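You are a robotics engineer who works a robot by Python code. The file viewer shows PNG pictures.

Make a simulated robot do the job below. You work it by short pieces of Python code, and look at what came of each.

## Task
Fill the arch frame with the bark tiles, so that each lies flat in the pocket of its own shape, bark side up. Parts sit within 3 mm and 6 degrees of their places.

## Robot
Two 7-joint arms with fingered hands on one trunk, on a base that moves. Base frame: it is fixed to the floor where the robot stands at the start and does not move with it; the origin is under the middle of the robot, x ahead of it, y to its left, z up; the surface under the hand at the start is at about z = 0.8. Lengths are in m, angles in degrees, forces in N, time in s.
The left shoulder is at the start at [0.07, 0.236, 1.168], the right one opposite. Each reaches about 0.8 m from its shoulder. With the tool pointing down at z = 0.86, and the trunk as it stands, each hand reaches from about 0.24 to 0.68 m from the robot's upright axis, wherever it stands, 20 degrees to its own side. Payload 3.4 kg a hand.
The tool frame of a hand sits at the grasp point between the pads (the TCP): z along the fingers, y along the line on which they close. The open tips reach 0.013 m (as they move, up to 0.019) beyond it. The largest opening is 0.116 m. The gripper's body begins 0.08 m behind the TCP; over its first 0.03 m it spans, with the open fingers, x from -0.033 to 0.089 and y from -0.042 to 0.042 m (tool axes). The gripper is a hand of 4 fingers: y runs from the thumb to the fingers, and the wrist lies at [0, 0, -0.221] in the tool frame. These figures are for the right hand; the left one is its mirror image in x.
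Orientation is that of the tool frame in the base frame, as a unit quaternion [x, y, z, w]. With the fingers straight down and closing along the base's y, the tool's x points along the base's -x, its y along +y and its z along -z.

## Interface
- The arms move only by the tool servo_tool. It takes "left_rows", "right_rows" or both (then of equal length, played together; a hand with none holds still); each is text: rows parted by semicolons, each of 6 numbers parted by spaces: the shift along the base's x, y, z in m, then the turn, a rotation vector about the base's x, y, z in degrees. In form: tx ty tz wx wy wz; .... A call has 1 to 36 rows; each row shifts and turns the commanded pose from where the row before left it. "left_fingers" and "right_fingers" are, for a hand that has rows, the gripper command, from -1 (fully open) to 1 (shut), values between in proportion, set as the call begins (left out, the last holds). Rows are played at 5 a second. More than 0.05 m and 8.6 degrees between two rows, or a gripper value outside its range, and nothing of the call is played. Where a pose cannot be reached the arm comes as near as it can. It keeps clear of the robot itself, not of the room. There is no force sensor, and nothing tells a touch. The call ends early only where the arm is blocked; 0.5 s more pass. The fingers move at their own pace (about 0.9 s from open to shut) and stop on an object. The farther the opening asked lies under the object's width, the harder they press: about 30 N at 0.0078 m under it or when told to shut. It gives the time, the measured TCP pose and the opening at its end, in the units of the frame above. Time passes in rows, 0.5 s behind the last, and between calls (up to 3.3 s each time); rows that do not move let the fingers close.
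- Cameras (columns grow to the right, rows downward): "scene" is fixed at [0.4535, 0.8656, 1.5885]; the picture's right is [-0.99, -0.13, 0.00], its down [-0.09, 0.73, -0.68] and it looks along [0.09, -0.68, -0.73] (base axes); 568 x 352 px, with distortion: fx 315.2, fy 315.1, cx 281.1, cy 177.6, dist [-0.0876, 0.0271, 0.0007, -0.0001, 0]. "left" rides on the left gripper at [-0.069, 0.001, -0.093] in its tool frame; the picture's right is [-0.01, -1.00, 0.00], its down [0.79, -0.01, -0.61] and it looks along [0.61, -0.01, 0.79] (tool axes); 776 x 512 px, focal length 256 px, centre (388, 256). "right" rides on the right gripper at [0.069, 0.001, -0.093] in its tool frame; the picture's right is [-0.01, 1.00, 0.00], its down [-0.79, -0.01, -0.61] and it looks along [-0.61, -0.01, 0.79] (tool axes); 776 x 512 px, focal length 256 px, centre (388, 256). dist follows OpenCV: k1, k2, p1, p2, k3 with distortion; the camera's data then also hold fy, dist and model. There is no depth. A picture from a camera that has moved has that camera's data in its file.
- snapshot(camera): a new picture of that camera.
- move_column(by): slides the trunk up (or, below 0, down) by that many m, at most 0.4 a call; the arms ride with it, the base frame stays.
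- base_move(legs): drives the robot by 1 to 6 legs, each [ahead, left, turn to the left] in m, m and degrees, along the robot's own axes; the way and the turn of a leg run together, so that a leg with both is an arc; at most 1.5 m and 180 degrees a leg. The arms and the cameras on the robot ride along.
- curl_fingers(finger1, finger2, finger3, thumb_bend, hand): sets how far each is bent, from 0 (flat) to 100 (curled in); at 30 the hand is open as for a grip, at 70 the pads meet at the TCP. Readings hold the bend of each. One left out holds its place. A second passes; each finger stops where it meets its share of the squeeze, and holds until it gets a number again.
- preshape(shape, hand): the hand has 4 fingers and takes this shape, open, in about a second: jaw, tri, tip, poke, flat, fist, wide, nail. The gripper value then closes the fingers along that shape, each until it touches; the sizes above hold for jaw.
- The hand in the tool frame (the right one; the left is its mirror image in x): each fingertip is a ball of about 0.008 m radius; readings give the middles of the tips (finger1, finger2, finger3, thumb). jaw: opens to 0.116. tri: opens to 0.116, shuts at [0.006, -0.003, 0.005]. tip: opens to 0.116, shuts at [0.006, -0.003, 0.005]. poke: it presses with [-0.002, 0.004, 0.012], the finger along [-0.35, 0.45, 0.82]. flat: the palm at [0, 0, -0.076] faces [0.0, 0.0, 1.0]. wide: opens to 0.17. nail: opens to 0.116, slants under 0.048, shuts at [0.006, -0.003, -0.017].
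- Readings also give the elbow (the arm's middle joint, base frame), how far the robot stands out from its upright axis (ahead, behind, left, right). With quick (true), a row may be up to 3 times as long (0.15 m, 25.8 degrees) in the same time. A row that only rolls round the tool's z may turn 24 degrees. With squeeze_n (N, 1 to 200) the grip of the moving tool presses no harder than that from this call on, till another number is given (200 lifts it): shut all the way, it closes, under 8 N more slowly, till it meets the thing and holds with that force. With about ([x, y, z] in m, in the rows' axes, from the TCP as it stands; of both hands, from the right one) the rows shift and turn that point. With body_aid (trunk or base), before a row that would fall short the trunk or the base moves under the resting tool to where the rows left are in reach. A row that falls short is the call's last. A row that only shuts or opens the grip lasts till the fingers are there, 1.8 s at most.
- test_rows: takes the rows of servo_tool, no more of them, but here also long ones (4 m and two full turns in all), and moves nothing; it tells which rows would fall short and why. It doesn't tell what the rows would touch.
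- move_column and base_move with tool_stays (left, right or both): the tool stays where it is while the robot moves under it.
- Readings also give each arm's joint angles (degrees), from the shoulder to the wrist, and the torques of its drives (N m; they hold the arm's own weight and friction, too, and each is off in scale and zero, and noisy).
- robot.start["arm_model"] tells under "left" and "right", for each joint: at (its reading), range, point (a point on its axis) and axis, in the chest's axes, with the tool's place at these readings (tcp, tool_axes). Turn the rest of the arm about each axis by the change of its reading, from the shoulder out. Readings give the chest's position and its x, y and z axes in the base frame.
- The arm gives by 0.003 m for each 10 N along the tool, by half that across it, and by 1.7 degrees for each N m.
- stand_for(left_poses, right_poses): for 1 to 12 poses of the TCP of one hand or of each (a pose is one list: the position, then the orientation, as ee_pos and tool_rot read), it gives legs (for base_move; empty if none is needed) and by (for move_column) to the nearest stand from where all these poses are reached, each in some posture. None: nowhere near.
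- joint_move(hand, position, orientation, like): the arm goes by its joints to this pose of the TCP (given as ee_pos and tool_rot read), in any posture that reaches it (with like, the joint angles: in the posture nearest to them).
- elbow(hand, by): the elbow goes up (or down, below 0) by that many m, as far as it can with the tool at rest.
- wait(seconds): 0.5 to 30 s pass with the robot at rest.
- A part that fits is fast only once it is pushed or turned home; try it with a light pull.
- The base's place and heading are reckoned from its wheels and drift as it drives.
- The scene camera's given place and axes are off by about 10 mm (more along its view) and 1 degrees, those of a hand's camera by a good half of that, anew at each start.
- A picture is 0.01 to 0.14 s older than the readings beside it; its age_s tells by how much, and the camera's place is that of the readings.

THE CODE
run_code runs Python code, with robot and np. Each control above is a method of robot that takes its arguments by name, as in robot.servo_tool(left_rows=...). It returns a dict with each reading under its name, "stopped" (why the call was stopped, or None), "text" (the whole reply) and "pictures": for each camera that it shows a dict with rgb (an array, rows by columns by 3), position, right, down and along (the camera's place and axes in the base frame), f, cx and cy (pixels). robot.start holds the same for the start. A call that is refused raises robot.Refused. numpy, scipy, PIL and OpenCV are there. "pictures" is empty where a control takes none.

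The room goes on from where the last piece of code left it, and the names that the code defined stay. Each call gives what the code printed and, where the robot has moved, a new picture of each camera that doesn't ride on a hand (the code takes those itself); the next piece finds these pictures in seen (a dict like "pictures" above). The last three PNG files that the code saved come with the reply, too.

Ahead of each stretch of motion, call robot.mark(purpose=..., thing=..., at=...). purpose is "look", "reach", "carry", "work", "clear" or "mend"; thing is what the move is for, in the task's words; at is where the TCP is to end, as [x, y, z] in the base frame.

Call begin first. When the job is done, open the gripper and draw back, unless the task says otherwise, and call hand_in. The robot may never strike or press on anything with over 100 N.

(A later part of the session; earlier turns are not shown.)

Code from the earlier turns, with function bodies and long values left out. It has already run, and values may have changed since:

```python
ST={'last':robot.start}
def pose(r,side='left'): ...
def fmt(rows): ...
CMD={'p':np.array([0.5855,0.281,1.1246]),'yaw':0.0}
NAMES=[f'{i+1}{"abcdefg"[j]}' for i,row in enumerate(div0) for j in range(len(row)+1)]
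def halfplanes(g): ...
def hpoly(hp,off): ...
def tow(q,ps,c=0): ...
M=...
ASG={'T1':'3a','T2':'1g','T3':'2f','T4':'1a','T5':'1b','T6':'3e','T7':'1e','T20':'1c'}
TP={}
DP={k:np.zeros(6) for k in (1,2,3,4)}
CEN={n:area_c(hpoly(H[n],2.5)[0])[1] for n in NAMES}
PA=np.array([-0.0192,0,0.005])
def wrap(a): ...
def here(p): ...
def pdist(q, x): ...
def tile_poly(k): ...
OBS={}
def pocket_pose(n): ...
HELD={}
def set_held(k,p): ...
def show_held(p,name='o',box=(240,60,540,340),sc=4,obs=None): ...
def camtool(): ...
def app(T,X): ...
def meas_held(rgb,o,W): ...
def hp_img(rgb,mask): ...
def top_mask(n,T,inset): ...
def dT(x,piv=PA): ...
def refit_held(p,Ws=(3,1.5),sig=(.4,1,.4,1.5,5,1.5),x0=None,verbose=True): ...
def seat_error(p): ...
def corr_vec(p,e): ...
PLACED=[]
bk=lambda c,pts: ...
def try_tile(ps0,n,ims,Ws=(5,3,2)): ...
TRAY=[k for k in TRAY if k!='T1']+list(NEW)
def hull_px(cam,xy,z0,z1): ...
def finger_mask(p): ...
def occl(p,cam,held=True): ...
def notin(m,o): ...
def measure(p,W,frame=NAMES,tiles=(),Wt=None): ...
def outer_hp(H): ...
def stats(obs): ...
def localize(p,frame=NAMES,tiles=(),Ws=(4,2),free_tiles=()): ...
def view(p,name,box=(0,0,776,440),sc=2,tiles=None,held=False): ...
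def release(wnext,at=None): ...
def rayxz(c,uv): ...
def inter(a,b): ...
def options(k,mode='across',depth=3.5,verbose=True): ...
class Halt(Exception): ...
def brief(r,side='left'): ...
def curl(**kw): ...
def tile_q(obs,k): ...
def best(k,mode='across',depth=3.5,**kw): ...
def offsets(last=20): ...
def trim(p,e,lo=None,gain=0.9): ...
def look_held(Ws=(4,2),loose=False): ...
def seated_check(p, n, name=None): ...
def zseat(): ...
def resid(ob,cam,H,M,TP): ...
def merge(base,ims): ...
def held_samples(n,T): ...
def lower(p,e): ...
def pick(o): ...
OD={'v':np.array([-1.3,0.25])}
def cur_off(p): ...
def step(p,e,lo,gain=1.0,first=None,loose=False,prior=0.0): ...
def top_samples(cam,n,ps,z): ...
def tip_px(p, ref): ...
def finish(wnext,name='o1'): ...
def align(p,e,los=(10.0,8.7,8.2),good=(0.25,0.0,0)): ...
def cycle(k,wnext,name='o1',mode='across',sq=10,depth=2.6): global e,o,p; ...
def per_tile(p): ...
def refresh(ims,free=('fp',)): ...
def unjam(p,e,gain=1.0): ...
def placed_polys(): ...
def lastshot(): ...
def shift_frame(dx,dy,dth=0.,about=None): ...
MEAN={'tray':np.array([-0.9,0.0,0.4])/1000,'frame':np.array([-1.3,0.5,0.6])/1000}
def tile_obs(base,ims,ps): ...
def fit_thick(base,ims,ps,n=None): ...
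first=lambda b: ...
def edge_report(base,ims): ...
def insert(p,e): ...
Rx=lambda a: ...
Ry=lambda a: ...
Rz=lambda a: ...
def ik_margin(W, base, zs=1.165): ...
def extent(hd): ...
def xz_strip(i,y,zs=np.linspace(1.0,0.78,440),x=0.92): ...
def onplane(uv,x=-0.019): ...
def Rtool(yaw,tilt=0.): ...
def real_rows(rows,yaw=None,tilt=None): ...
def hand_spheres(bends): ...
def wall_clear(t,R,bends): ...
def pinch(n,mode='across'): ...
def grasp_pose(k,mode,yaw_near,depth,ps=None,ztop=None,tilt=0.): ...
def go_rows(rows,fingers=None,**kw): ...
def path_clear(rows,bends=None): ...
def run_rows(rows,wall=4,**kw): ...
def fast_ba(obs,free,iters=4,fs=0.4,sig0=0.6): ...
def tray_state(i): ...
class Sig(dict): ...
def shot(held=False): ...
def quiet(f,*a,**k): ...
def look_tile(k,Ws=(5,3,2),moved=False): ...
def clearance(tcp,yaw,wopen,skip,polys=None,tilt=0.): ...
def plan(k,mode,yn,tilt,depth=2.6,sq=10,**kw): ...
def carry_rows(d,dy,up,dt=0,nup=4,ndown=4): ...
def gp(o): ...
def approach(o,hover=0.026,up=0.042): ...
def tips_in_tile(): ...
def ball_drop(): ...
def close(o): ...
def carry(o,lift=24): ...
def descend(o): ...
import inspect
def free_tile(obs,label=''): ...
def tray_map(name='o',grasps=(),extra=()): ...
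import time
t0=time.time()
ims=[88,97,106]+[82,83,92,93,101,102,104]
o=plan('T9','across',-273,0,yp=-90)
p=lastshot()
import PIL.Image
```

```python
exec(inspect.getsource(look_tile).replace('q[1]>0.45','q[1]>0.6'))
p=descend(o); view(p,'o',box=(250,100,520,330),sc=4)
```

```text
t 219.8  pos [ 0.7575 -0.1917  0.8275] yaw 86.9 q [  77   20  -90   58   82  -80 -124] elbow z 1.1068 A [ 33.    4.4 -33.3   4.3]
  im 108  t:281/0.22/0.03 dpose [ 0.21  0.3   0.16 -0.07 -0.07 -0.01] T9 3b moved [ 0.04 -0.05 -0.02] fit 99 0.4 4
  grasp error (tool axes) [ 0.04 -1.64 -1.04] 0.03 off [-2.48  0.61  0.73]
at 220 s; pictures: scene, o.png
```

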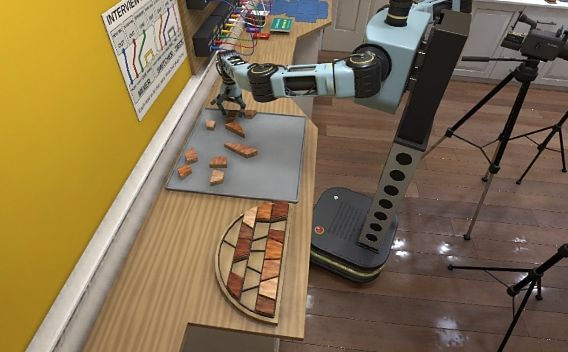

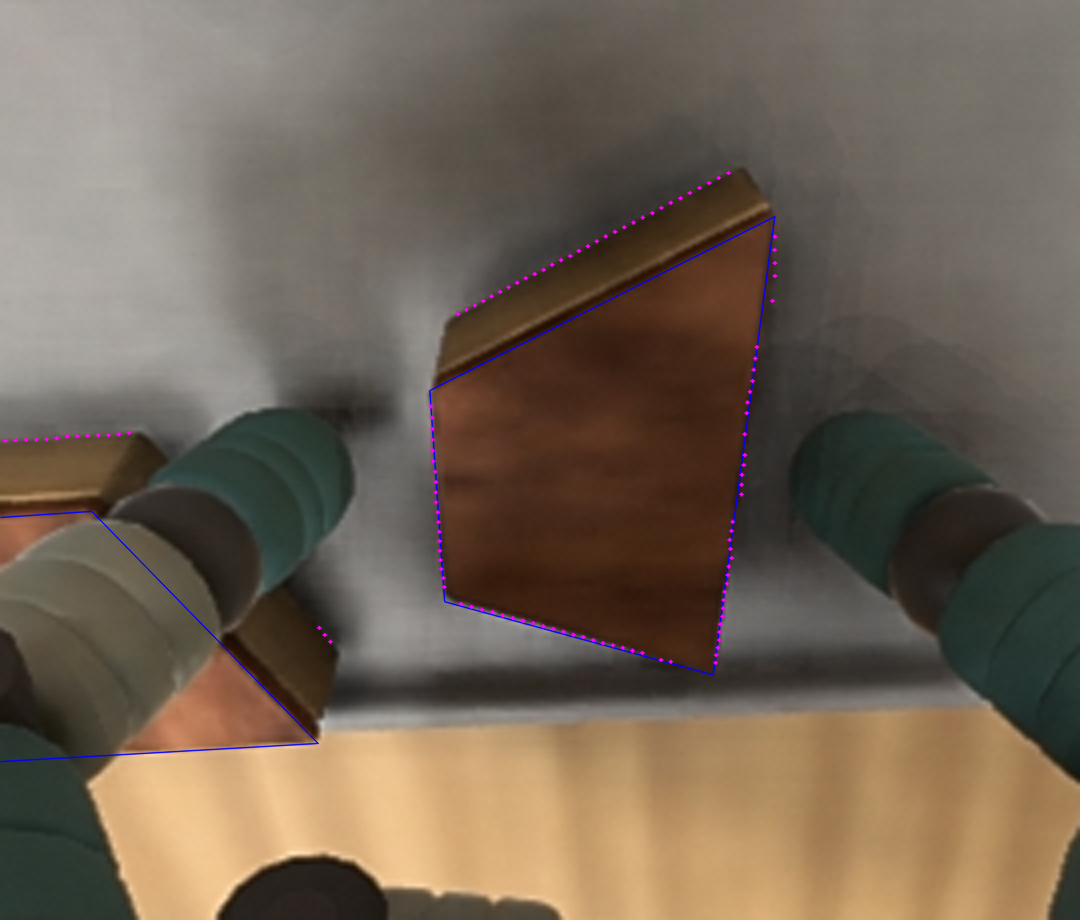

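```python
close(o); p,e=carry(o); p,e=align(p,e,los=(9.0,8.2,7.9),good=(0.15,0,0)); show_held(p)
```

```text
t 221.2  pos [ 0.7586 -0.1913  0.8264] yaw 86.9 q [  77   20  -90   58   82  -80 -124] elbow z 1.109 A [ 25.4   5.5 -21.5   5.5]
  im 109  t:251/0.19/0.04 dpose [-0.08  0.19  1.   -0.02 -0.07 -0.03] T9 3b moved [-2.76  0.36 -0.15] fit 73 0.21 4
  squeeze 2.5 tips over top [-3.3 43.4 15.7 -3.4]
 t 229.0  pos [0.5857 0.5098 0.8686] yaw -89.5 q [  78  111 -101   66  103  -72  -26] elbow z 1.1776 A [ 26.3   5.5 -19.9   3.6]
  im 110  f:337/0.22/0.00 o:84/0.11/0.00 s:250/0.35/0.01 dpose [-0.27  0.25  0.93  0.01 -0.03 -0.04]
  in hand [ 0.28  1.   -0.2   2.49  0.76 -0.05] edges [(0, 87, np.float64(0.29)), (1, 27, np.float64(0.07)), (2, 26, np.float64(1.14))] ncc 0.89
  seat {'dxy': [0.3, -0.71], 'dth': 0.17, 'lift': 23.4, 'lo': 22.39, 'hi': 24.44, 'gap': -0.14, 'tilt': [2.72, -0.67]}
 t 229.9  pos [0.5846 0.5109 0.8552] yaw -89.5 q [  78  110 -104   65  105  -70  -27] elbow z 1.1735 A [ 26.3   5.5 -19.9   3.6]
  im 111  f:331/0.19/0.00 o:83/0.09/0.00 s:278/0.33/0.01 dpose [-0.1  -1.27  0.24 -0.03 -0.03 -0.07]
  in hand [ 0.32  1.11 -0.12  2.34  0.67 -0.01] edges [(0, 84, np.float64(0.5)), (1, 27, np.float64(0.07)), (2, 24, np.float64(0.88))] ncc 0.89
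  seat {'dxy': [-0.41, -0.16], 'dth': 0.14, 'lift': 10.54, 'lo': 9.59, 'hi': 11.49, 'gap': 0.26, 'tilt': [2.59, -0.57]}
  asked [-0.2  0.6] -13.39 got [ -0.86   0.54 -12.79] off [-1.8  -0.34  1.78] tq [0.1, 2.85, 4.93, -1.78]
at 230 s; pictures: scene, o.png
```

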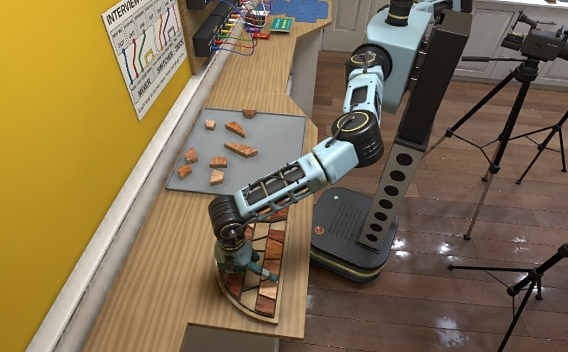

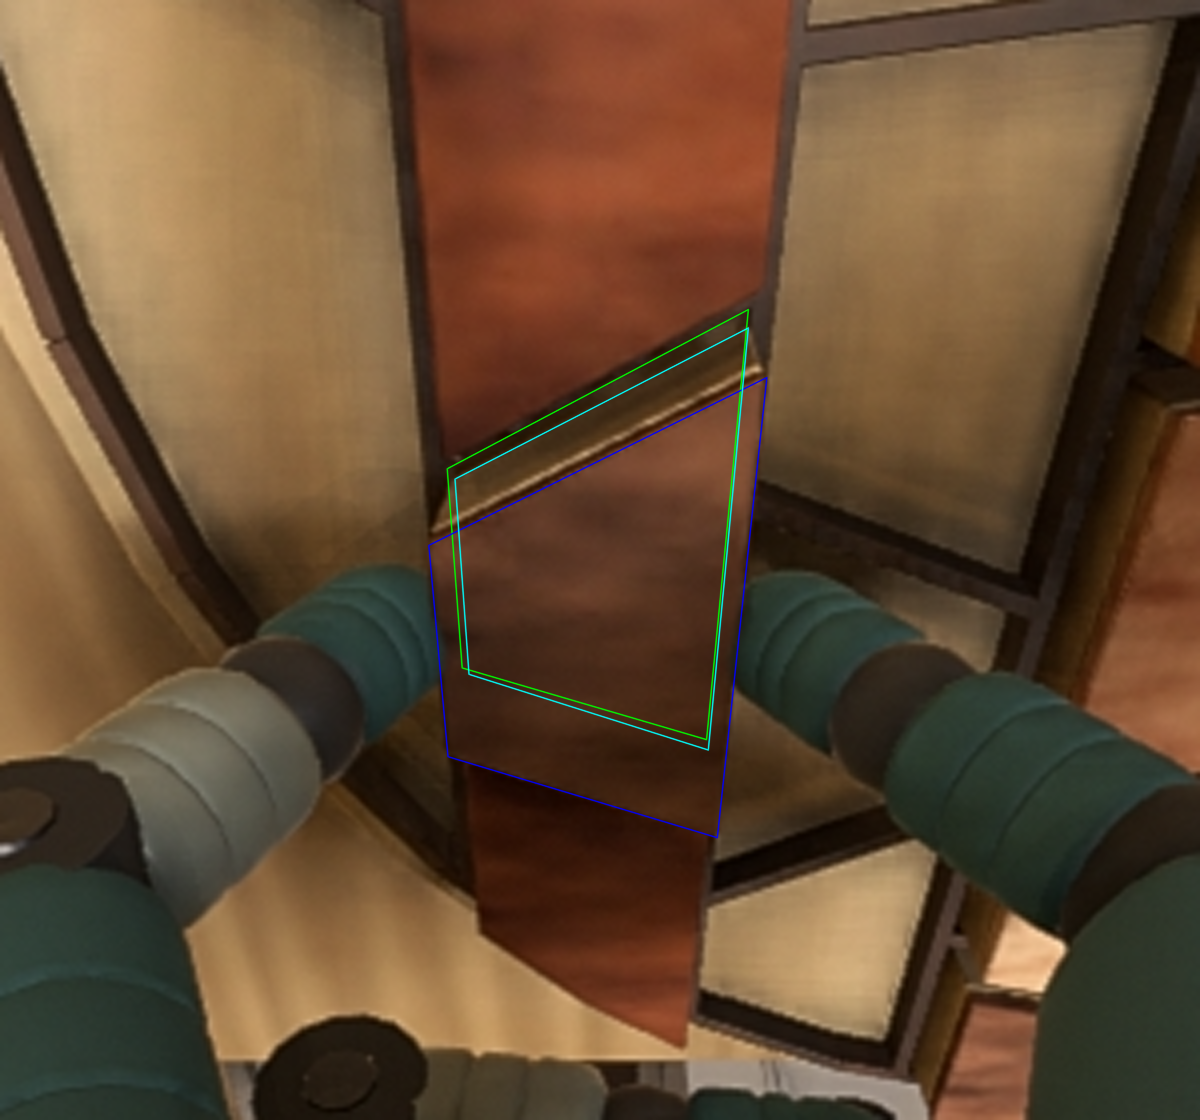

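```python
p,e=insert(p,e); finish(42,'o1')
```

```text
t 231.1  pos [0.5855 0.5094 0.8466] yaw -90.2 q [  78  109 -106   65  106  -68  -28] elbow z 1.1765 A [ 25.3   6.  -19.9   3.6]
  im 112  f:363/0.14/0.00 o:87/0.08/0.00 s:287/0.35/0.03 dpose [-0.74  0.28  0.04  0.04 -0.09  0.01]
  in hand [ 0.49  0.93 -0.28  2.69  0.19 -0.34] edges [(0, 75, np.float64(0.46)), (1, 25, np.float64(0.11))] ncc 0.89
  seat {'dxy': [-0.97, -0.65], 'dth': -0.04, 'lift': 0.99, 'lo': 0.02, 'hi': 1.75, 'gap': -0.25, 'tilt': [2.96, -0.0]}
  asked [0.32 0.11] -8.59 got [-0.1  -0.48 -9.77] off [-2.22 -0.93  0.61] tq [0.15, 2.33, 4.94, -1.68]
 t 231.9  pos [0.5857 0.5092 0.8468] yaw -90.2 q [  78  109 -106   65  106  -68  -28] elbow z 1.1765 A [ 30.4   5.  -29.9   3.9]
  im 113  f:352/0.14/0.00 o:85/0.11/0.00 s:394/0.34/0.05 dpose [-0.71  0.3  -0.04  0.   -0.05  0.01]
  seated 3b off [-0.49 -0.93 -0.3 ] n 73 mad 0.21 out 0.18
  free fit 3b dz 0.5 tilt [0.4 3.5] mad 0.38
Traceback (most recent call last):
  File "code103", line 1, in <module>
    p,e=insert(p,e); finish(42,'o1')
                     ~~~~~~^^^^^^^^^
  File "code51", line 14, in finish
    if x is None or abs(x[3])>1.6 or np.abs(x[4:]).max()>2.5: raise Halt('not flat')
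                                                              ^^^^^^^^^^^^^^^^^^^^^^
Halt: not flat
at 232 s; pictures: scene, o1.png
```

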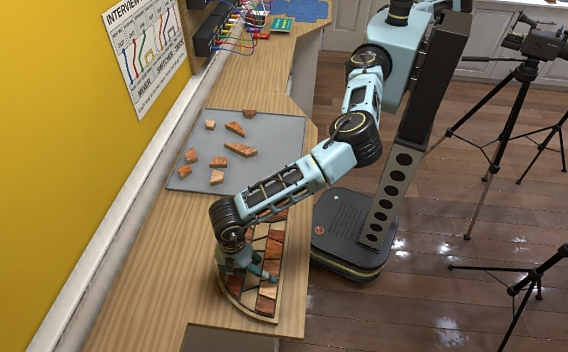

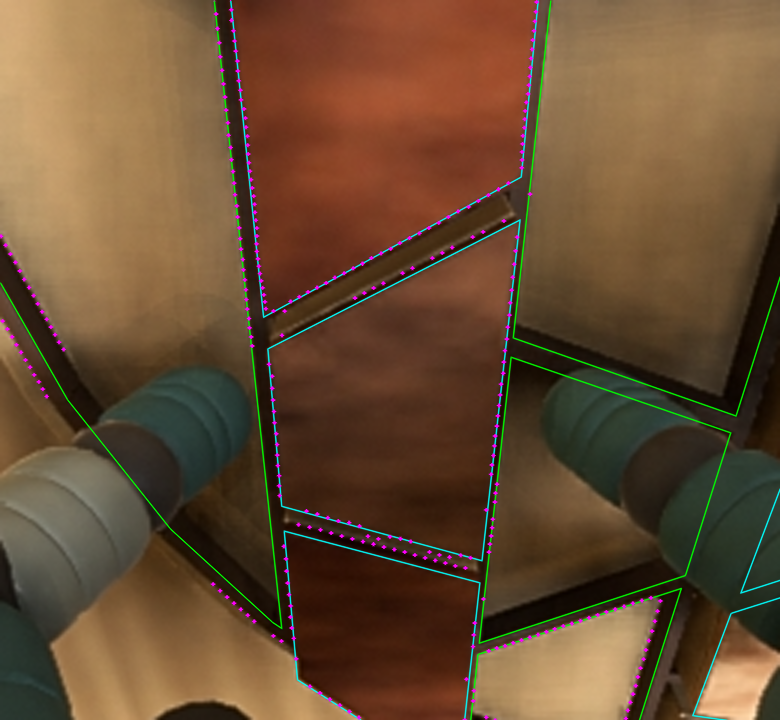

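```python
exec(inspect.getsource(finish).replace('.max()>2.5','.max()>4.5'))
bends=ST['last']['left_bend']; print(bends)
for yn in (-78,-258):
  for tilt in (0,10,20):
    o_=plan('T11','along',yn,tilt); tg,yg,w=gp(o_)
    print('   wall',[round(wall_clear(tg+[0,0,dz],Rtool(yg,tilt),bends),1) for dz in (0,0.013,0.026,0.045,0.06)])
o_=plan('T11','along',-78,0); tg,yg,w=gp(o_); tray_map('o',[(tg,yg,0,[bends[0],0,0,bends[3]])])
def frame_map(name,grasps=(),held=None):
    import PIL.Image, PIL.ImageDraw as D
    sc=3.5; im=PIL.Image.new('RGB',(int(380*sc),int(230*sc)),'white'); d=D.Draw(im); P=lambda x,y:((625-y)*sc,(675-x)*sc)
    H=halfplanes(M['g'])
    for n in NAMES:
        q=tow(hpoly(H[n],2.3)[0],pocket_pose(n),CEN[n])*1000; d.polygon([P(*v[:2]) for v in q],outline='black',fill=(230,180,140) if n in PLACED else None); c=q.mean(0); d.text(P(*c[:2]),n,fill='black')
    for (tg,yg,tilt,w) in grasps:
        for s in (1,-1):
            x=(tg+Rtool(yg,tilt).apply([-0.0192,s*(w/2+8)/1000,0.005]))*1000; u,v=P(x[0],x[1]); d.ellipse([u-8*sc,v-8*sc,u+8*sc,v+8*sc],outline='red')
    im.save(name+'.png')
tp,yp,_=grasp_pose('T11','along',o_['yp'],2.6,pocket_pose('2d'),zseat(),0); frame_map('o2',[(tp,yp,0,w)])
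```

```text
[55.0, 100.0, 0.0, 54.0]
plan T11 2d along pick [ 0.824 -0.079  0.827] -79 place [0.565 0.421 0.846] -163 w 33.4 open 44.4 tray clear (17.1, 'T13') frame clear (6.2, '3d') every row is in reach
   wall [np.float64(15.5), np.float64(8.7), np.float64(7.8), np.float64(7.8), np.float64(7.8)]
plan T11 2d along pick [ 0.825 -0.08   0.831] -79 place [0.564 0.421 0.849] -163 w 33.4 open 44.4 tray clear (17.1, 'T13') frame clear (6.2, '3d') every row is in reach
   wall [np.float64(14.8), np.float64(7.3), np.float64(6.2), np.float64(6.2), np.float64(6.2)]
plan T11 2d along pick [ 0.825 -0.082  0.834] -79 place [0.562 0.421 0.852] -163 w 33.4 open 44.4 tray clear (17.1, 'T13') frame clear (6.2, '3d') left hand would fall short: row 3 (row 3: the arm is stretched; short by 0.044 m and 0.0 degrees; another posture of the arm reaches the last pose; with body_aid the robot looks for a place from which
   wall [np.float64(13.7), np.float64(6.8), np.float64(4.6), np.float64(4.6), np.float64(4.6)]
plan T11 2d along pick [ 0.832 -0.116  0.827] -259 place [0.528 0.41  0.846] -343 w 33.4 open 44.4 tray clear (17.3, 'T13') frame clear (6.1, '3d') left hand would fall short: row 10, 11, 12 (row 10: joint 7 at its end (1 is at the shoulder); short by 0.085 m and 12.0 degrees; another posture of the arm reaches the last pose; with body_aid the ro
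   wall [np.float64(-21.2), np.float64(-21.2), np.float64(-21.2), np.float64(-30.2), np.float64(-40.2)]
plan T11 2d along pick [ 0.832 -0.115  0.831] -259 place [0.53  0.41  0.849] -343 w 33.4 open 44.4 tray clear (17.3, 'T13') frame clear (6.1, '3d') left hand would fall short: row 10, 11, 12 (row 10: joint 7 at its end (1 is at the shoulder); short by 0.12 m and 17.0 degrees; another posture of the arm reaches the last pose; with body_aid the rob
   wall [np.float64(-20.5), np.float64(-20.5), np.float64(-20.5), np.float64(-39.5), np.float64(-39.5)]
plan T11 2d along pick [ 0.832 -0.114  0.834] -259 place [0.531 0.411 0.852] -343 w 33.4 open 44.4 tray clear (17.3, 'T13') frame clear (6.1, '3d') left hand would fall short: row 10, 11, 12 (row 10: joint 7 at its end (1 is at the shoulder); short by 0.159 m and 22.0 degrees; another posture of the arm reaches the last pose; with body_aid the ro
   wall [np.float64(-19.7), np.float64(-19.7), np.float64(-27.8), np.float64(-38.7), np.float64(-38.7)]
plan T11 2d along pick [ 0.824 -0.079  0.827] -79 place [0.565 0.421 0.846] -163 w 33.4 open 44.4 tray clear (17.1, 'T13') frame clear (6.2, '3d') every row is in reach
at 232 s; pictures: scene, o.png, o2.png
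```

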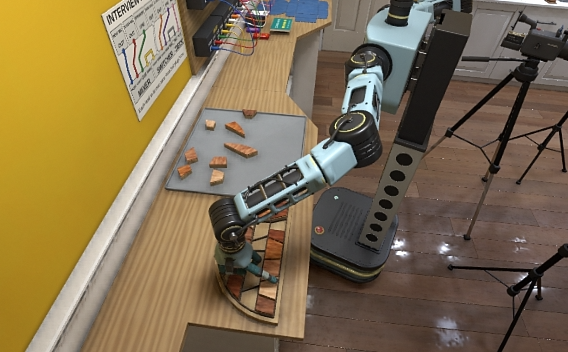

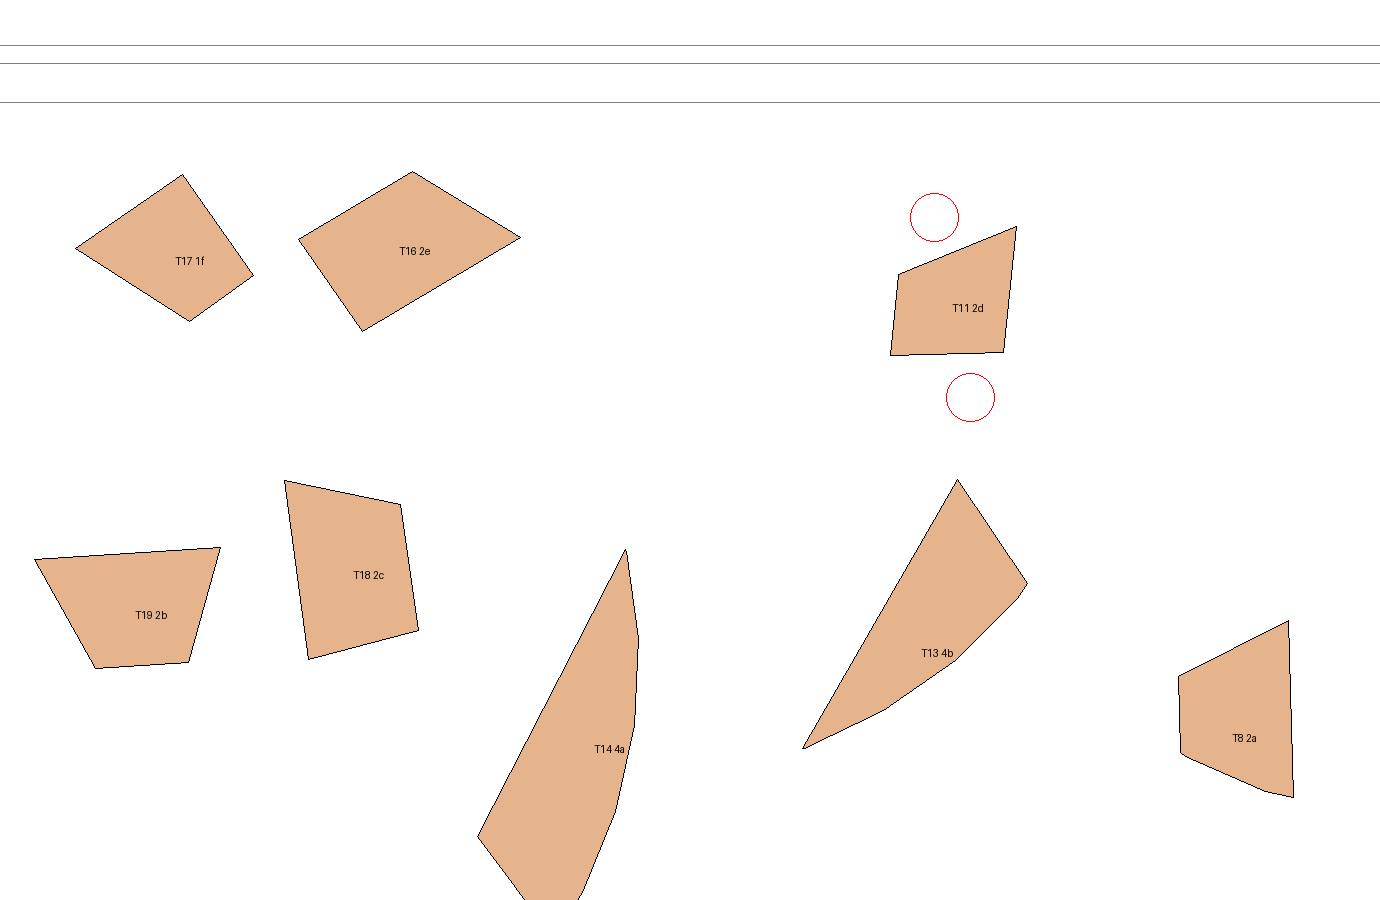

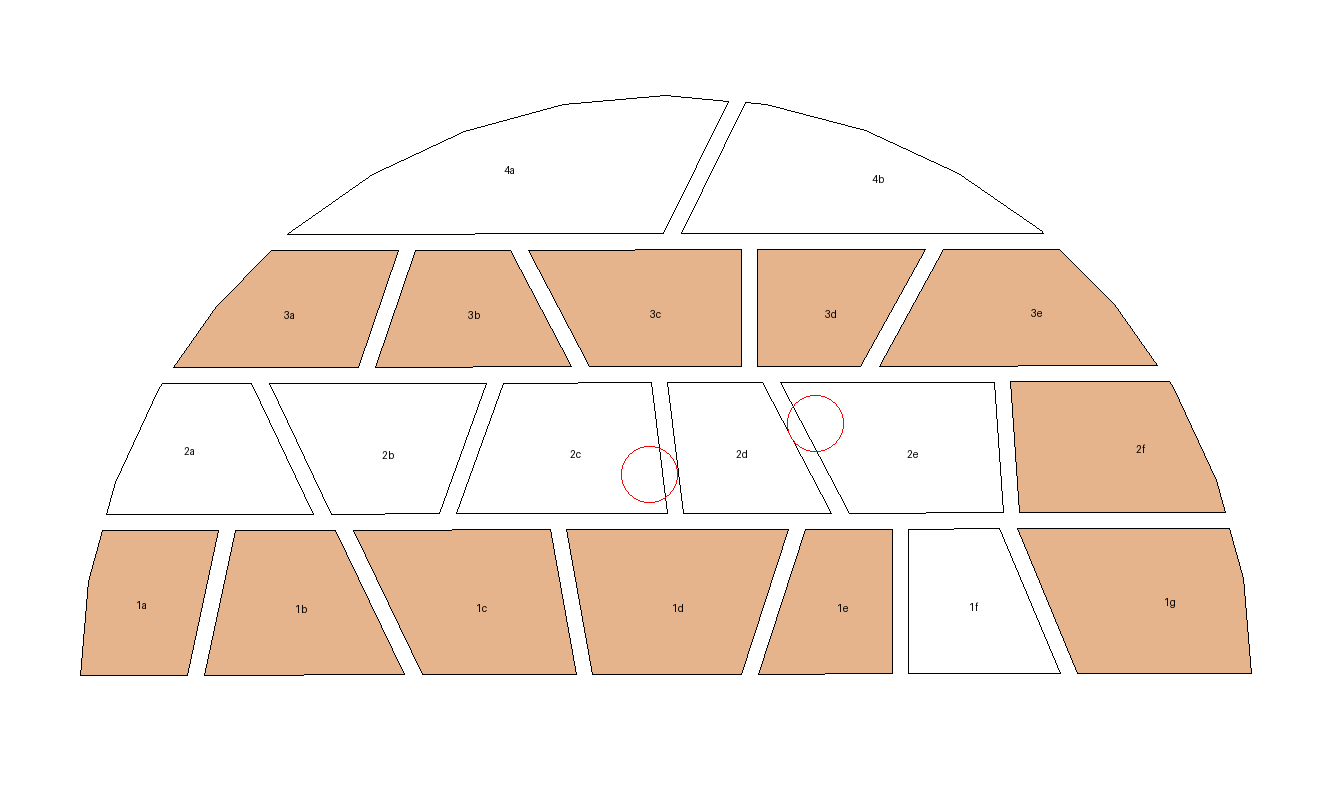

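```python
MEAN['tray']=np.array([-0.0012,0.0005,0.0012])
o=plan('T11','along',-78,0)
p=approach(o); view(p,'o',sc=1.8); print(wall_clear(*here(p),ST['last']['left_bend']))
```

```text
plan T11 2d along pick [ 0.824 -0.079  0.827] -79 place [0.565 0.421 0.846] -163 w 33.4 open 44.4 tray clear (17.1, 'T13') frame clear (6.2, '3d') every row is in reach
 t 237.7  pos [ 0.8251 -0.0785  0.8531] yaw -78.6 q [ 78  31 -86  54  83 -82  54] elbow z 1.1209 A [ 30.4   5.  -30.    5.1]
  im 114  t:218/0.25/0.00 dpose [-0.52 -0.63  0.18 -0.04 -0.01  0.06] T11 2d moved [ 0.14 -0.05  0.09] fit 76 0.19 4
8.032777554750803
at 238 s; pictures: scene, o.png
```

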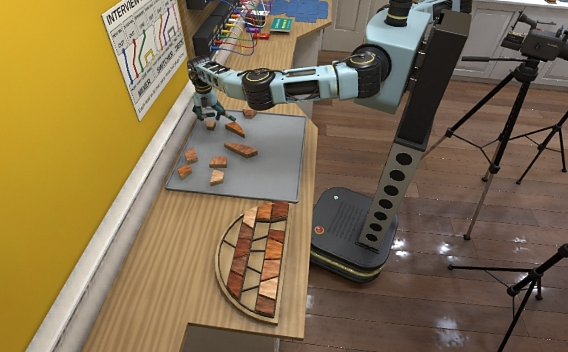

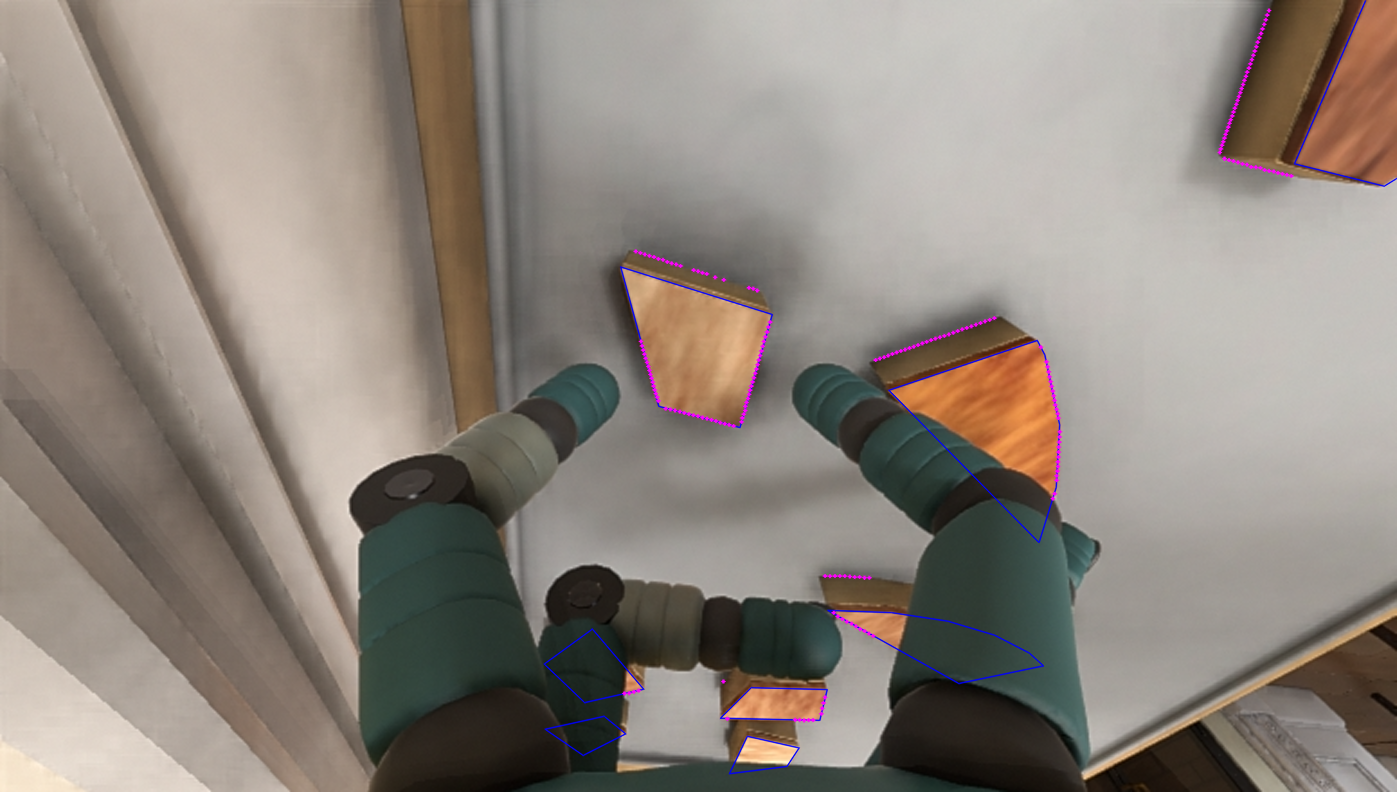

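```python
p=descend(o); view(p,'o',box=(250,100,520,330),sc=4)
```

```text
t 238.8  pos [ 0.8245 -0.0804  0.8285] yaw -78.0 q [ 77  30 -88  51  84 -79  54] elbow z 1.1124 A [ 30.4   5.  -30.    5.1]
  im 115  t:228/0.27/0.00 dpose [ 0.01  0.42  0.09 -0.03 -0.01 -0.05] T11 2d moved [-0.01 -0.05 -0.05] fit 69 0.24 4
  grasp error (tool axes) [1.18 0.8  0.65] -0.33 off [-1.81 -1.54  1.29]
at 239 s; pictures: scene, o.png
```

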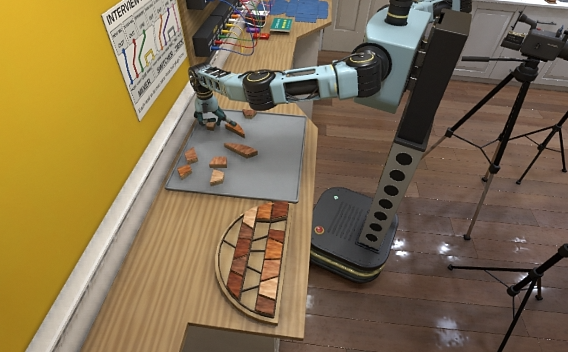

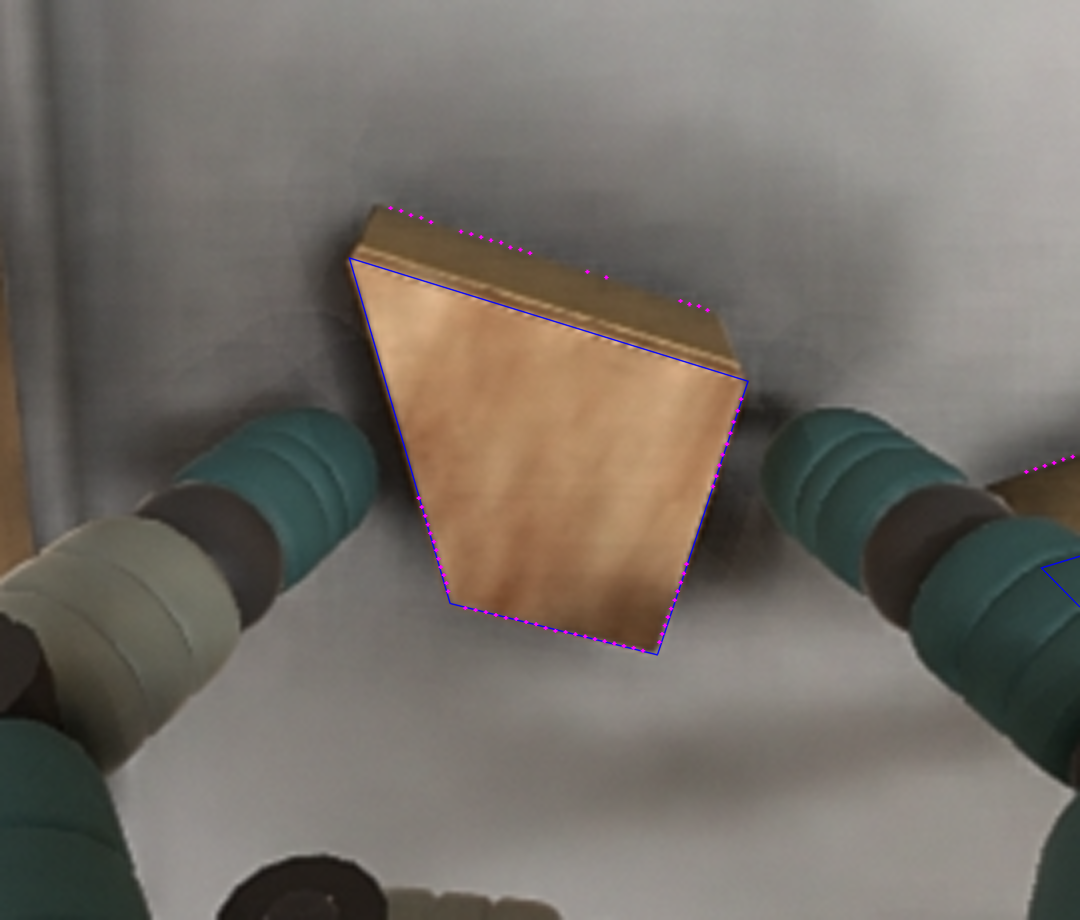

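```python
def bend_y(y): return 70-(abs(y)-8)*40/58.
def gpose(k,mode,yn,depth,tilt,y0,ps=None,ztop=None):
    n=ASG[k]; ps=TP[k] if ps is None else ps; g,al,w=pinch(n,mode); yaw=al-180+ps[2]; yaw+=180*np.round((yn-yaw)/180)
    pa=PA.copy(); pa[1]=y0/1000; G=tow(g[None],ps,CEN[n])[0]
    return np.r_[G,((M['tz'][0] if ztop is None else ztop)-depth)/1000]-Rtool(yaw,tilt).apply(pa),yaw,w
for k in ('T17','T16'):
  for y0 in (0,8,12,16,20):
    for tilt in (-10,0,10,20):
        tg,yg,w=gpose(k,'across',-57,2.6,tilt,y0); b=[bend_y(y0+w/2+8+4.5),100,0,bend_y(28)]
        S_=hand_spheres(b); X=tg+[0,0,0.026]+Rtool(yg,tilt).apply(S_[:,:3]); i=np.argmax(X[:,0]+S_[:,3]-0.02*(X[:,2]<0.88))
        print(k,y0,tilt,round(yg),[round(wall_clear(tg+[0,0,dz],Rtool(yg,tilt),b),1).item() for dz in (0,0.013,0.026,0.045,0.06)],'worst',(S_[i]*1000).round())
```

```text
T17 0 -10 -55 [5.8, 2.2, 0.6, 0.6, 0.6] worst [-19.  51. -42.  12.]
T17 0 0 -55 [-5.5, -2.8, -4.1, -4.1, -4.1] worst [ -72.    0. -100.   24.]
T17 0 10 -55 [-15.6, -15.6, -8.8, -8.8, -8.8] worst [ -72.    0. -100.   24.]
T17 0 20 -55 [-24.3, -24.3, -24.3, -13.3, -13.3] worst [   0.    0. -221.   46.]
T17 8 -10 -55 [12.3, 6.8, 5.7, 5.7, 5.7] worst [-19.  52. -42.  12.]
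T17 8 0 -55 [1.0, 2.2, 1.0, 1.0, 1.0] worst [ -72.    0. -100.   24.]
T17 8 10 -55 [-9.0, -9.0, -4.4, -3.7, -3.7] worst [ -72.    0. -100.   24.]
T17 8 20 -55 [-17.8, -17.8, -17.8, -8.2, -8.2] worst [   0.    0. -221.   46.]
T17 12 -10 -55 [15.5, 9.6, 8.7, 8.7, 8.7] worst [-19.  53. -42.  12.]
T17 12 0 -55 [4.3, 4.9, 4.0, 4.0, 4.0] worst [-19.  53. -42.  12.]
T17 12 10 -55 [-5.7, -5.7, -1.8, -0.8, -0.8] worst [ -72.    0. -100.   24.]
T17 12 20 -55 [-14.5, -14.5, -14.5, -5.3, -5.3] worst [   0.    0. -221.   46.]
T17 16 -10 -55 [18.4, 12.4, 11.6, 11.6, 11.6] worst [-19.  53. -42.  12.]
T17 16 0 -55 [7.6, 7.6, 6.9, 6.9, 6.9] worst [-19.  53. -42.  12.]
T17 16 10 -55 [-2.5, -2.5, 1.0, 2.2, 2.2] worst [ -72.    0. -100.   24.]
T17 16 20 -55 [-11.3, -11.3, -11.3, -2.4, -2.4] worst [   0.    0. -221.   46.]
T17 20 -10 -55 [20.7, 15.2, 14.6, 14.6, 14.2] worst [-19.  54. -43.  12.]
T17 20 0 -55 [10.8, 10.4, 9.8, 9.8, 9.8] worst [-19.  54. -43.  12.]
T17 20 10 -55 [0.8, 0.8, 3.8, 5.1, 5.1] worst [ -72.    0. -100.   24.]
T17 20 20 -55 [-8.0, -8.0, -8.0, 0.1, 0.5] worst [   0.    0. -221.   46.]
T16 0 -10 -59 [6.5, -0.6, -2.7, -2.7, -2.7] worst [-19.  50. -42.  12.]
T16 0 0 -59 [-3.7, -4.1, -6.9, -6.9, -6.9] worst [-19.  50. -42.  12.]
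T16 0 10 -59 [-12.7, -12.7, -11.1, -11.1, -11.1] worst [ -72.    0. -100.   24.]
T16 0 20 -59 [-20.5, -20.5, -20.5, -15.1, -15.1] worst [   0.    0. -221.   46.]
T16 8 -10 -59 [12.2, 3.6, 2.2, 2.2, 2.2] worst [-19.  52. -42.  12.]
T16 8 0 -59 [3.2, -0.5, -2.0, -2.0, -2.0] worst [-19.  52. -42.  12.]
T16 8 10 -59 [-5.8, -5.8, -6.2, -6.2, -6.2] worst [-19.  52. -42.  12.]
T16 8 20 -59 [-13.7, -13.7, -13.7, -10.2, -10.2] worst [   0.    0. -221.   46.]
T16 12 -10 -59 [14.0, 6.4, 5.3, 5.3, 5.3] worst [-19.  53. -42.  12.]
T16 12 0 -59 [6.6, 2.2, 1.1, 1.1, 1.1] worst [-19.  53. -42.  12.]
T16 12 10 -59 [-2.4, -2.4, -3.1, -3.1, -3.1] worst [-19.  53. -42.  12.]
T16 12 20 -59 [-10.2, -10.2, -10.2, -7.2, -7.2] worst [   0.    0. -221.   46.]
T16 16 -10 -59 [16.0, 9.3, 8.4, 8.4, 8.4] worst [-19.  53. -42.  12.]
T16 16 0 -59 [10.0, 5.1, 4.2, 4.2, 4.2] worst [-19.  53. -42.  12.]
T16 16 10 -59 [1.1, 1.1, -0.0, -0.0, -0.0] worst [-19.  53. -42.  12.]
T16 16 20 -59 [-6.8, -6.8, -6.8, -4.1, -4.1] worst [   0.    0. -221.   46.]
T16 20 -10 -59 [18.3, 12.2, 11.5, 11.5, 11.5] worst [-19.  53. -42.  12.]
T16 20 0 -59 [13.4, 8.0, 7.3, 7.3, 7.3] worst [-19.  53. -42.  12.]
T16 20 10 -59 [4.5, 4.2, 3.0, 3.0, 3.0] worst [-19.  53. -42.  12.]
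T16 20 20 -59 [-3.4, -3.4, -3.4, -1.1, -1.1] worst [   0.    0. -221.   46.]
at 239 s; pictures: none, as the robot has not moved
```

```python
def grasp_pose(k,mode,yaw_near,depth,ps=None,ztop=None,tilt=0.,y0=0.):
    return gpose(k,mode,yaw_near,depth,tilt,y0,ps,ztop)
def gp(o): return grasp_pose(o['k'],o['mode'],o['yg'],o['depth'],tilt=o['tilt'],y0=o.get('y0',0.))
def clearance(tcp,yaw,wopen,skip,polys=None,tilt=0.,ys=None):
    if ys is None: tips=np.array(ST['last']['left_fingertips'])*1000; ys=(tips[0,1],tips[3,1])
    R=Rtool(yaw,tilt); A=[[-0.0192,(y+np.sign(y)*e)/1000,0.005] for y in ys for e in (0,4)]; XA=(tcp+R.apply(A))*1000
    polys=polys if polys is not None else {k:tile_poly(k) for k in TRAY if k!=skip}
    ca=min([(pdist(q,XA[:,:2]).min()-8,k) for k,q in polys.items()] or [(99,'')])
    return round(float(ca[0]),1),ca[1]
def plan(k,mode,yn,tilt,depth=2.6,sq=10,y0=0.,**kw):
    n=ASG[k]; tg,yg,w=grasp_pose(k,mode,yn,depth,tilt=tilt,y0=y0); tp,yp,_=grasp_pose(k,mode,yg-wrap(TP[k][2]-M['fp'][2]),depth,pocket_pose(n),zseat(),tilt,y0)
    if 'yp' in kw: yp=yp+360*round((kw.pop('yp')-yp)/360)
    o=dict(k=k,mode=mode,yg=yg,yp=yp,w=w,tilt=tilt,depth=depth,sq=sq,y0=y0,**kw); tips=np.array(ST['last']['left_fingertips'])*1000
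    pts=[(CMD['p']+[0,0,0.035],CMD['yaw'],CMD['tilt']),(np.r_[tg[:2],0.885],yg,tilt),(tg,yg,tilt),(tg+[0,0,0.06],yg,tilt),(np.r_[tp[:2],tg[2]+0.06],yp,tilt),(tp,yp,tilt)]
    prev=(CMD['p'],CMD['yaw'],CMD['tilt']); rows=[]
    for q in pts:
        m=1+int(abs(q[1]-prev[1])//40); rows+=[np.r_[(q[0]-prev[0])/m,0,(q[2]-prev[2])/m,(q[1]-prev[1])/m]]*m; prev=q
    txt=robot.test_rows(left_rows=fmt(real_rows(rows)))['text'].split('\n')[0]
    cp=clearance(tp,yp,0,None,placed_polys(),tilt,ys=(y0+w/2+9.5,y0-w/2-9.5))
    print('plan',k,n,mode,'pick',tg.round(3),round(yg),'place',tp.round(3),round(yp),'w',round(w,1),'side gaps',round(tips[0,1]-8-y0-w/2,1),round(y0-w/2-tips[3,1]-8,1),'tray clear',clearance(tg,yg,0,k,None,tilt),'frame clear',cp,
          'wall',round(min(wall_clear(tg+[0,0,dz],Rtool(yg,tilt),ST['last']['left_bend']) for dz in (0,0.026,0.05)),1),txt[:200])
    o['ok']=txt.startswith('every row'); return o
def close(o):
    k=o['k']; y0=o.get('y0',0.); h=o['w']/2+8-4.5; curl(finger1=bend_y(y0+h),thumb_bend=bend_y(y0-h))
    p=look_tile(k,Ws=(7,4,2),moved=True); set_held(k,p); TRAY.remove(k); p['heldT']=HELD['T'].copy(); p['heldn']=HELD['n']; p['grasp']=True
    tp=np.array(ST['last']['left_fingertips']); print('  squeeze',round(o['w']-((tp[0,1]-tp[3,1])*1000-16),2),'tips over top',tips_in_tile()[:,2].round(1))
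    return p
def release(ys):
    n=HELD['n']; t=pose(ST['last'])[0]
    if np.isscalar(ys): ys=(ys/2+8,-ys/2-8)
    robot.mark(purpose='clear',thing='bark tile',at=list(map(float,t)))
    r=curl(finger1=bend_y(ys[0]),thumb_bend=bend_y(ys[1]))
    PLACED.append(n); TP['S'+n]=pocket_pose(n); ASG['S'+n]=n
    p=shot(); obs=localize(p,Ws=(4,3,2),free_tiles=['S'+n]); OBS[p['id']]=obs
    r_=np.concatenate([o['r'] for o in obs if o.get('k')=='S'+n] or [[9]])
    print('  seated',n,'off',(TP['S'+n]-pocket_pose(n)).round(2),'n',len(r_),'mad',round(1.48*np.median(abs(r_)),2),'out',round((abs(r_)>1).mean(),2)); return p
p=close(o); view(p,'o',box=(250,100,520,330),sc=4)
```

```text
t 240.1  pos [ 0.8245 -0.0801  0.8286] yaw -78.0 q [ 77  30 -88  51  84 -79  54] elbow z 1.1135 A [ 24.8   4.6 -21.    5.9]
  im 116  t:206/0.18/0.00 dpose [ 0.11  0.57  0.04 -0.08 -0.01  0.05] T11 2d moved [ 0.67  0.63 -0.25] fit 52 0.2 4
  squeeze 3.63 tips over top [-1.4 44.4 17.  -2.8]
at 240 s; pictures: scene, o.png
```

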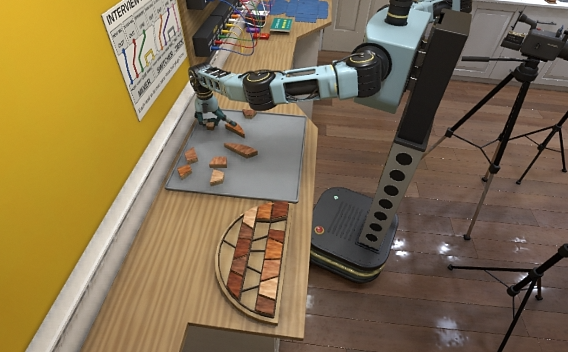

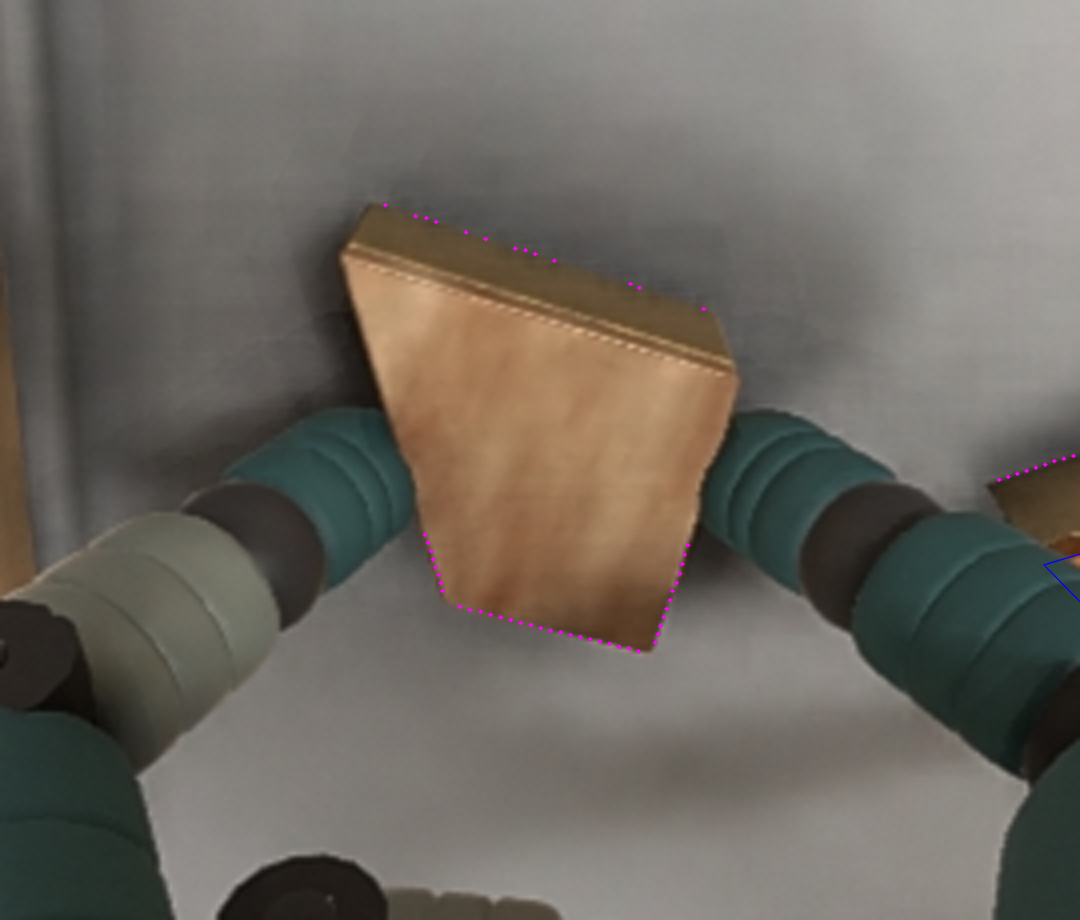

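```python
p,e=carry(o); p,e=align(p,e,los=(9.0,8.2,7.9),good=(0.15,0,0)); show_held(p)
```

```text
t 245.3  pos [0.5631 0.4213 0.8688] yaw -162.1 q [ 78 123 -99  96  95 -70 -80] elbow z 1.1915 A [ 24.8   4.6 -21.    5.9]
  im 117  f:266/0.24/0.00 o:241/0.13/0.00 s:677/0.36/0.10 dpose [ 0.56 -0.24  0.93 -0.03  0.14  0.06]
  in hand [-0.54  0.48 -0.63 -0.7  -0.35 -0.07] edges [(0, 77, np.float64(0.43)), (1, 30, np.float64(0.12)), (2, 31, np.float64(0.39))] ncc 0.85
  seat {'dxy': [-0.71, -3.15], 'dth': 0.26, 'lift': 23.09, 'lo': 22.84, 'hi': 23.37, 'gap': -1.86, 'tilt': [0.06, 0.6]}
 t 246.3  pos [0.5661 0.4244 0.8568] yaw -162.4 q [  78  121 -101   94   95  -68  -81] elbow z 1.1928 A [ 24.8   4.6 -21.    5.9]
  im 118  f:246/0.27/0.00 o:213/0.14/0.01 s:767/0.37/0.14 dpose [-0.75 -0.41  0.77  0.09  0.09 -0.  ]
  in hand [-0.43  0.5  -0.43 -0.67  0.12 -0.16] edges [(0, 79, np.float64(0.4)), (1, 32, np.float64(0.1)), (2, 12, np.float64(0.77))] ncc 0.83
  seat {'dxy': [0.49, 0.16], 'dth': -0.15, 'lift': 10.37, 'lo': 10.14, 'hi': 10.52, 'gap': 0.17, 'tilt': [-0.31, 0.45]}
  asked [0.54 2.29] -13.84 got [  1.07   3.09 -12.54] off [-1.04 -0.59  1.77] tq [-1.3, 2.31, 5.57, -0.89]
at 246 s; pictures: scene, o.png
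```

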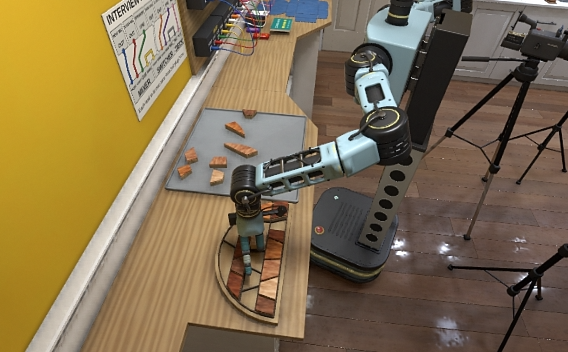

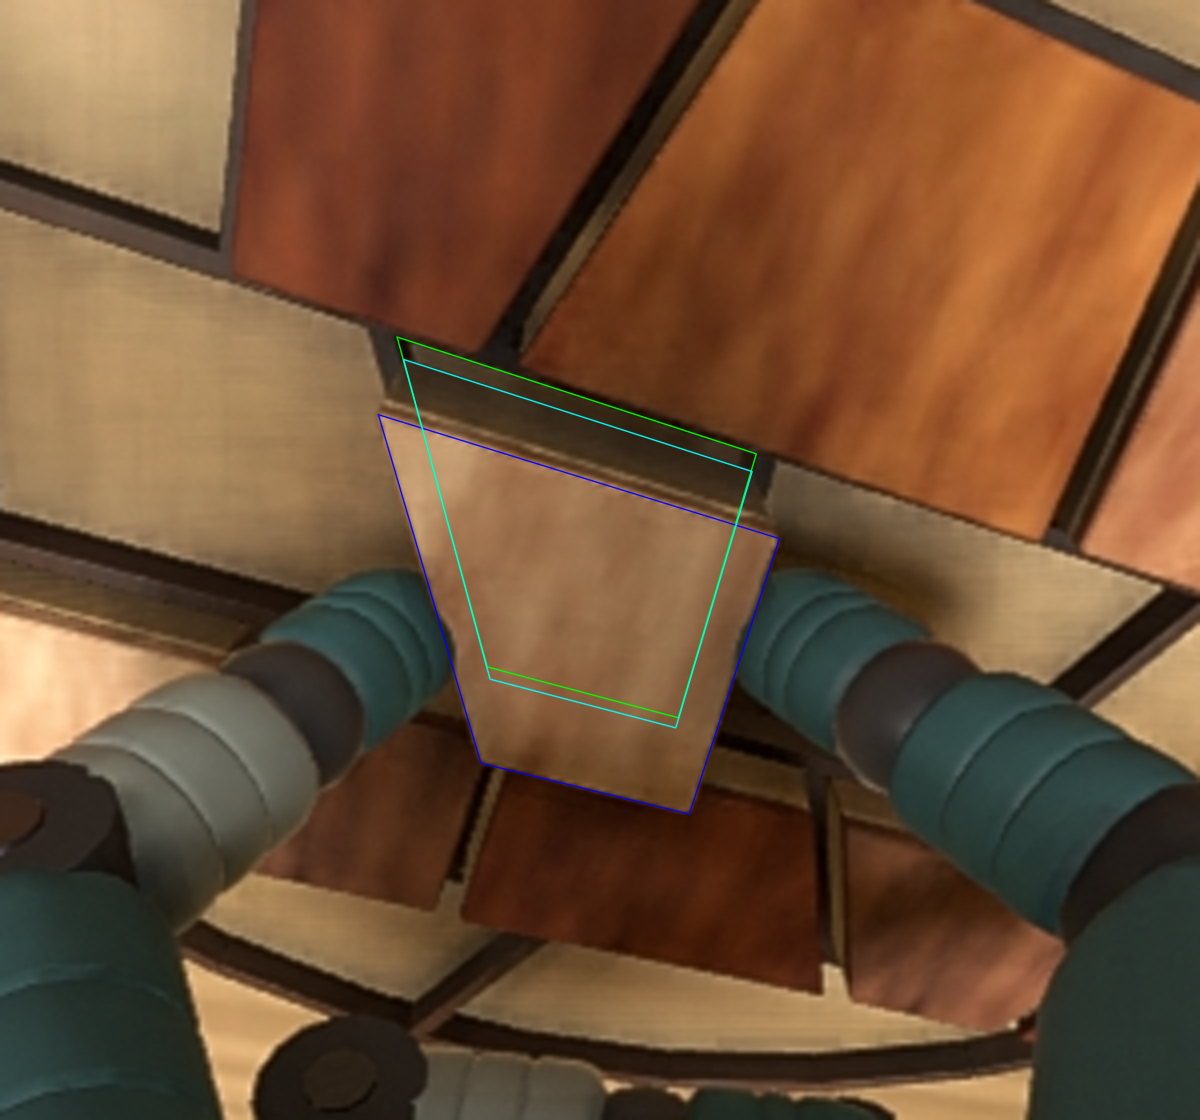

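```python
p,e=insert(p,e); t,R=here(p)
pl=placed_polys()
for y in (40,43,46,-28,-30):
    X=(t+R.apply([-0.0192,y/1000,0.005]))*1000; print(y,X.round(1),min((round(pdist(q,X[None,:2]).min()-8,1),k) for k,q in pl.items()))
show_held(p)
```

```text
t 247.5  pos [0.5649 0.4242 0.8476] yaw -162.4 q [  78  121 -103   94   95  -66  -81] elbow z 1.1885 A [ 24.8   4.6 -21.    5.9]
  im 119  f:236/0.30/0.00 o:202/0.14/0.00 s:753/0.41/0.16 dpose [ 0.12  0.41  0.1   0.04  0.08 -0.01]
  in hand [-0.31  0.51 -0.19 -0.62  0.8  -0.1 ] edges [(0, 79, np.float64(0.54)), (1, 19, np.float64(0.1))] ncc 0.83
  seat {'dxy': [0.96, 0.52], 'dth': -0.21, 'lift': 0.31, 'lo': -0.04, 'hi': 0.67, 'gap': -0.33, 'tilt': [-0.97, 0.19]}
  asked [-0.36 -0.08] -9.14 got [ 0.16  0.25 -9.79] off [-0.52 -0.26  1.11] tq [-1.12, 2.44, 5.53, -1.12]
40 [558.1 379.5 841.6] (np.float64(3.8), '3d')
43 [559.  376.7 841.6] (np.float64(3.0), '3e')
46 [559.9 373.8 841.6] (np.float64(1.7), '3e')
-28 [537.6 444.3 841.7] (np.float64(6.1), '1d')
-30 [537.  446.3 841.7] (np.float64(5.5), '1d')
at 247 s; pictures: scene, o.png
```

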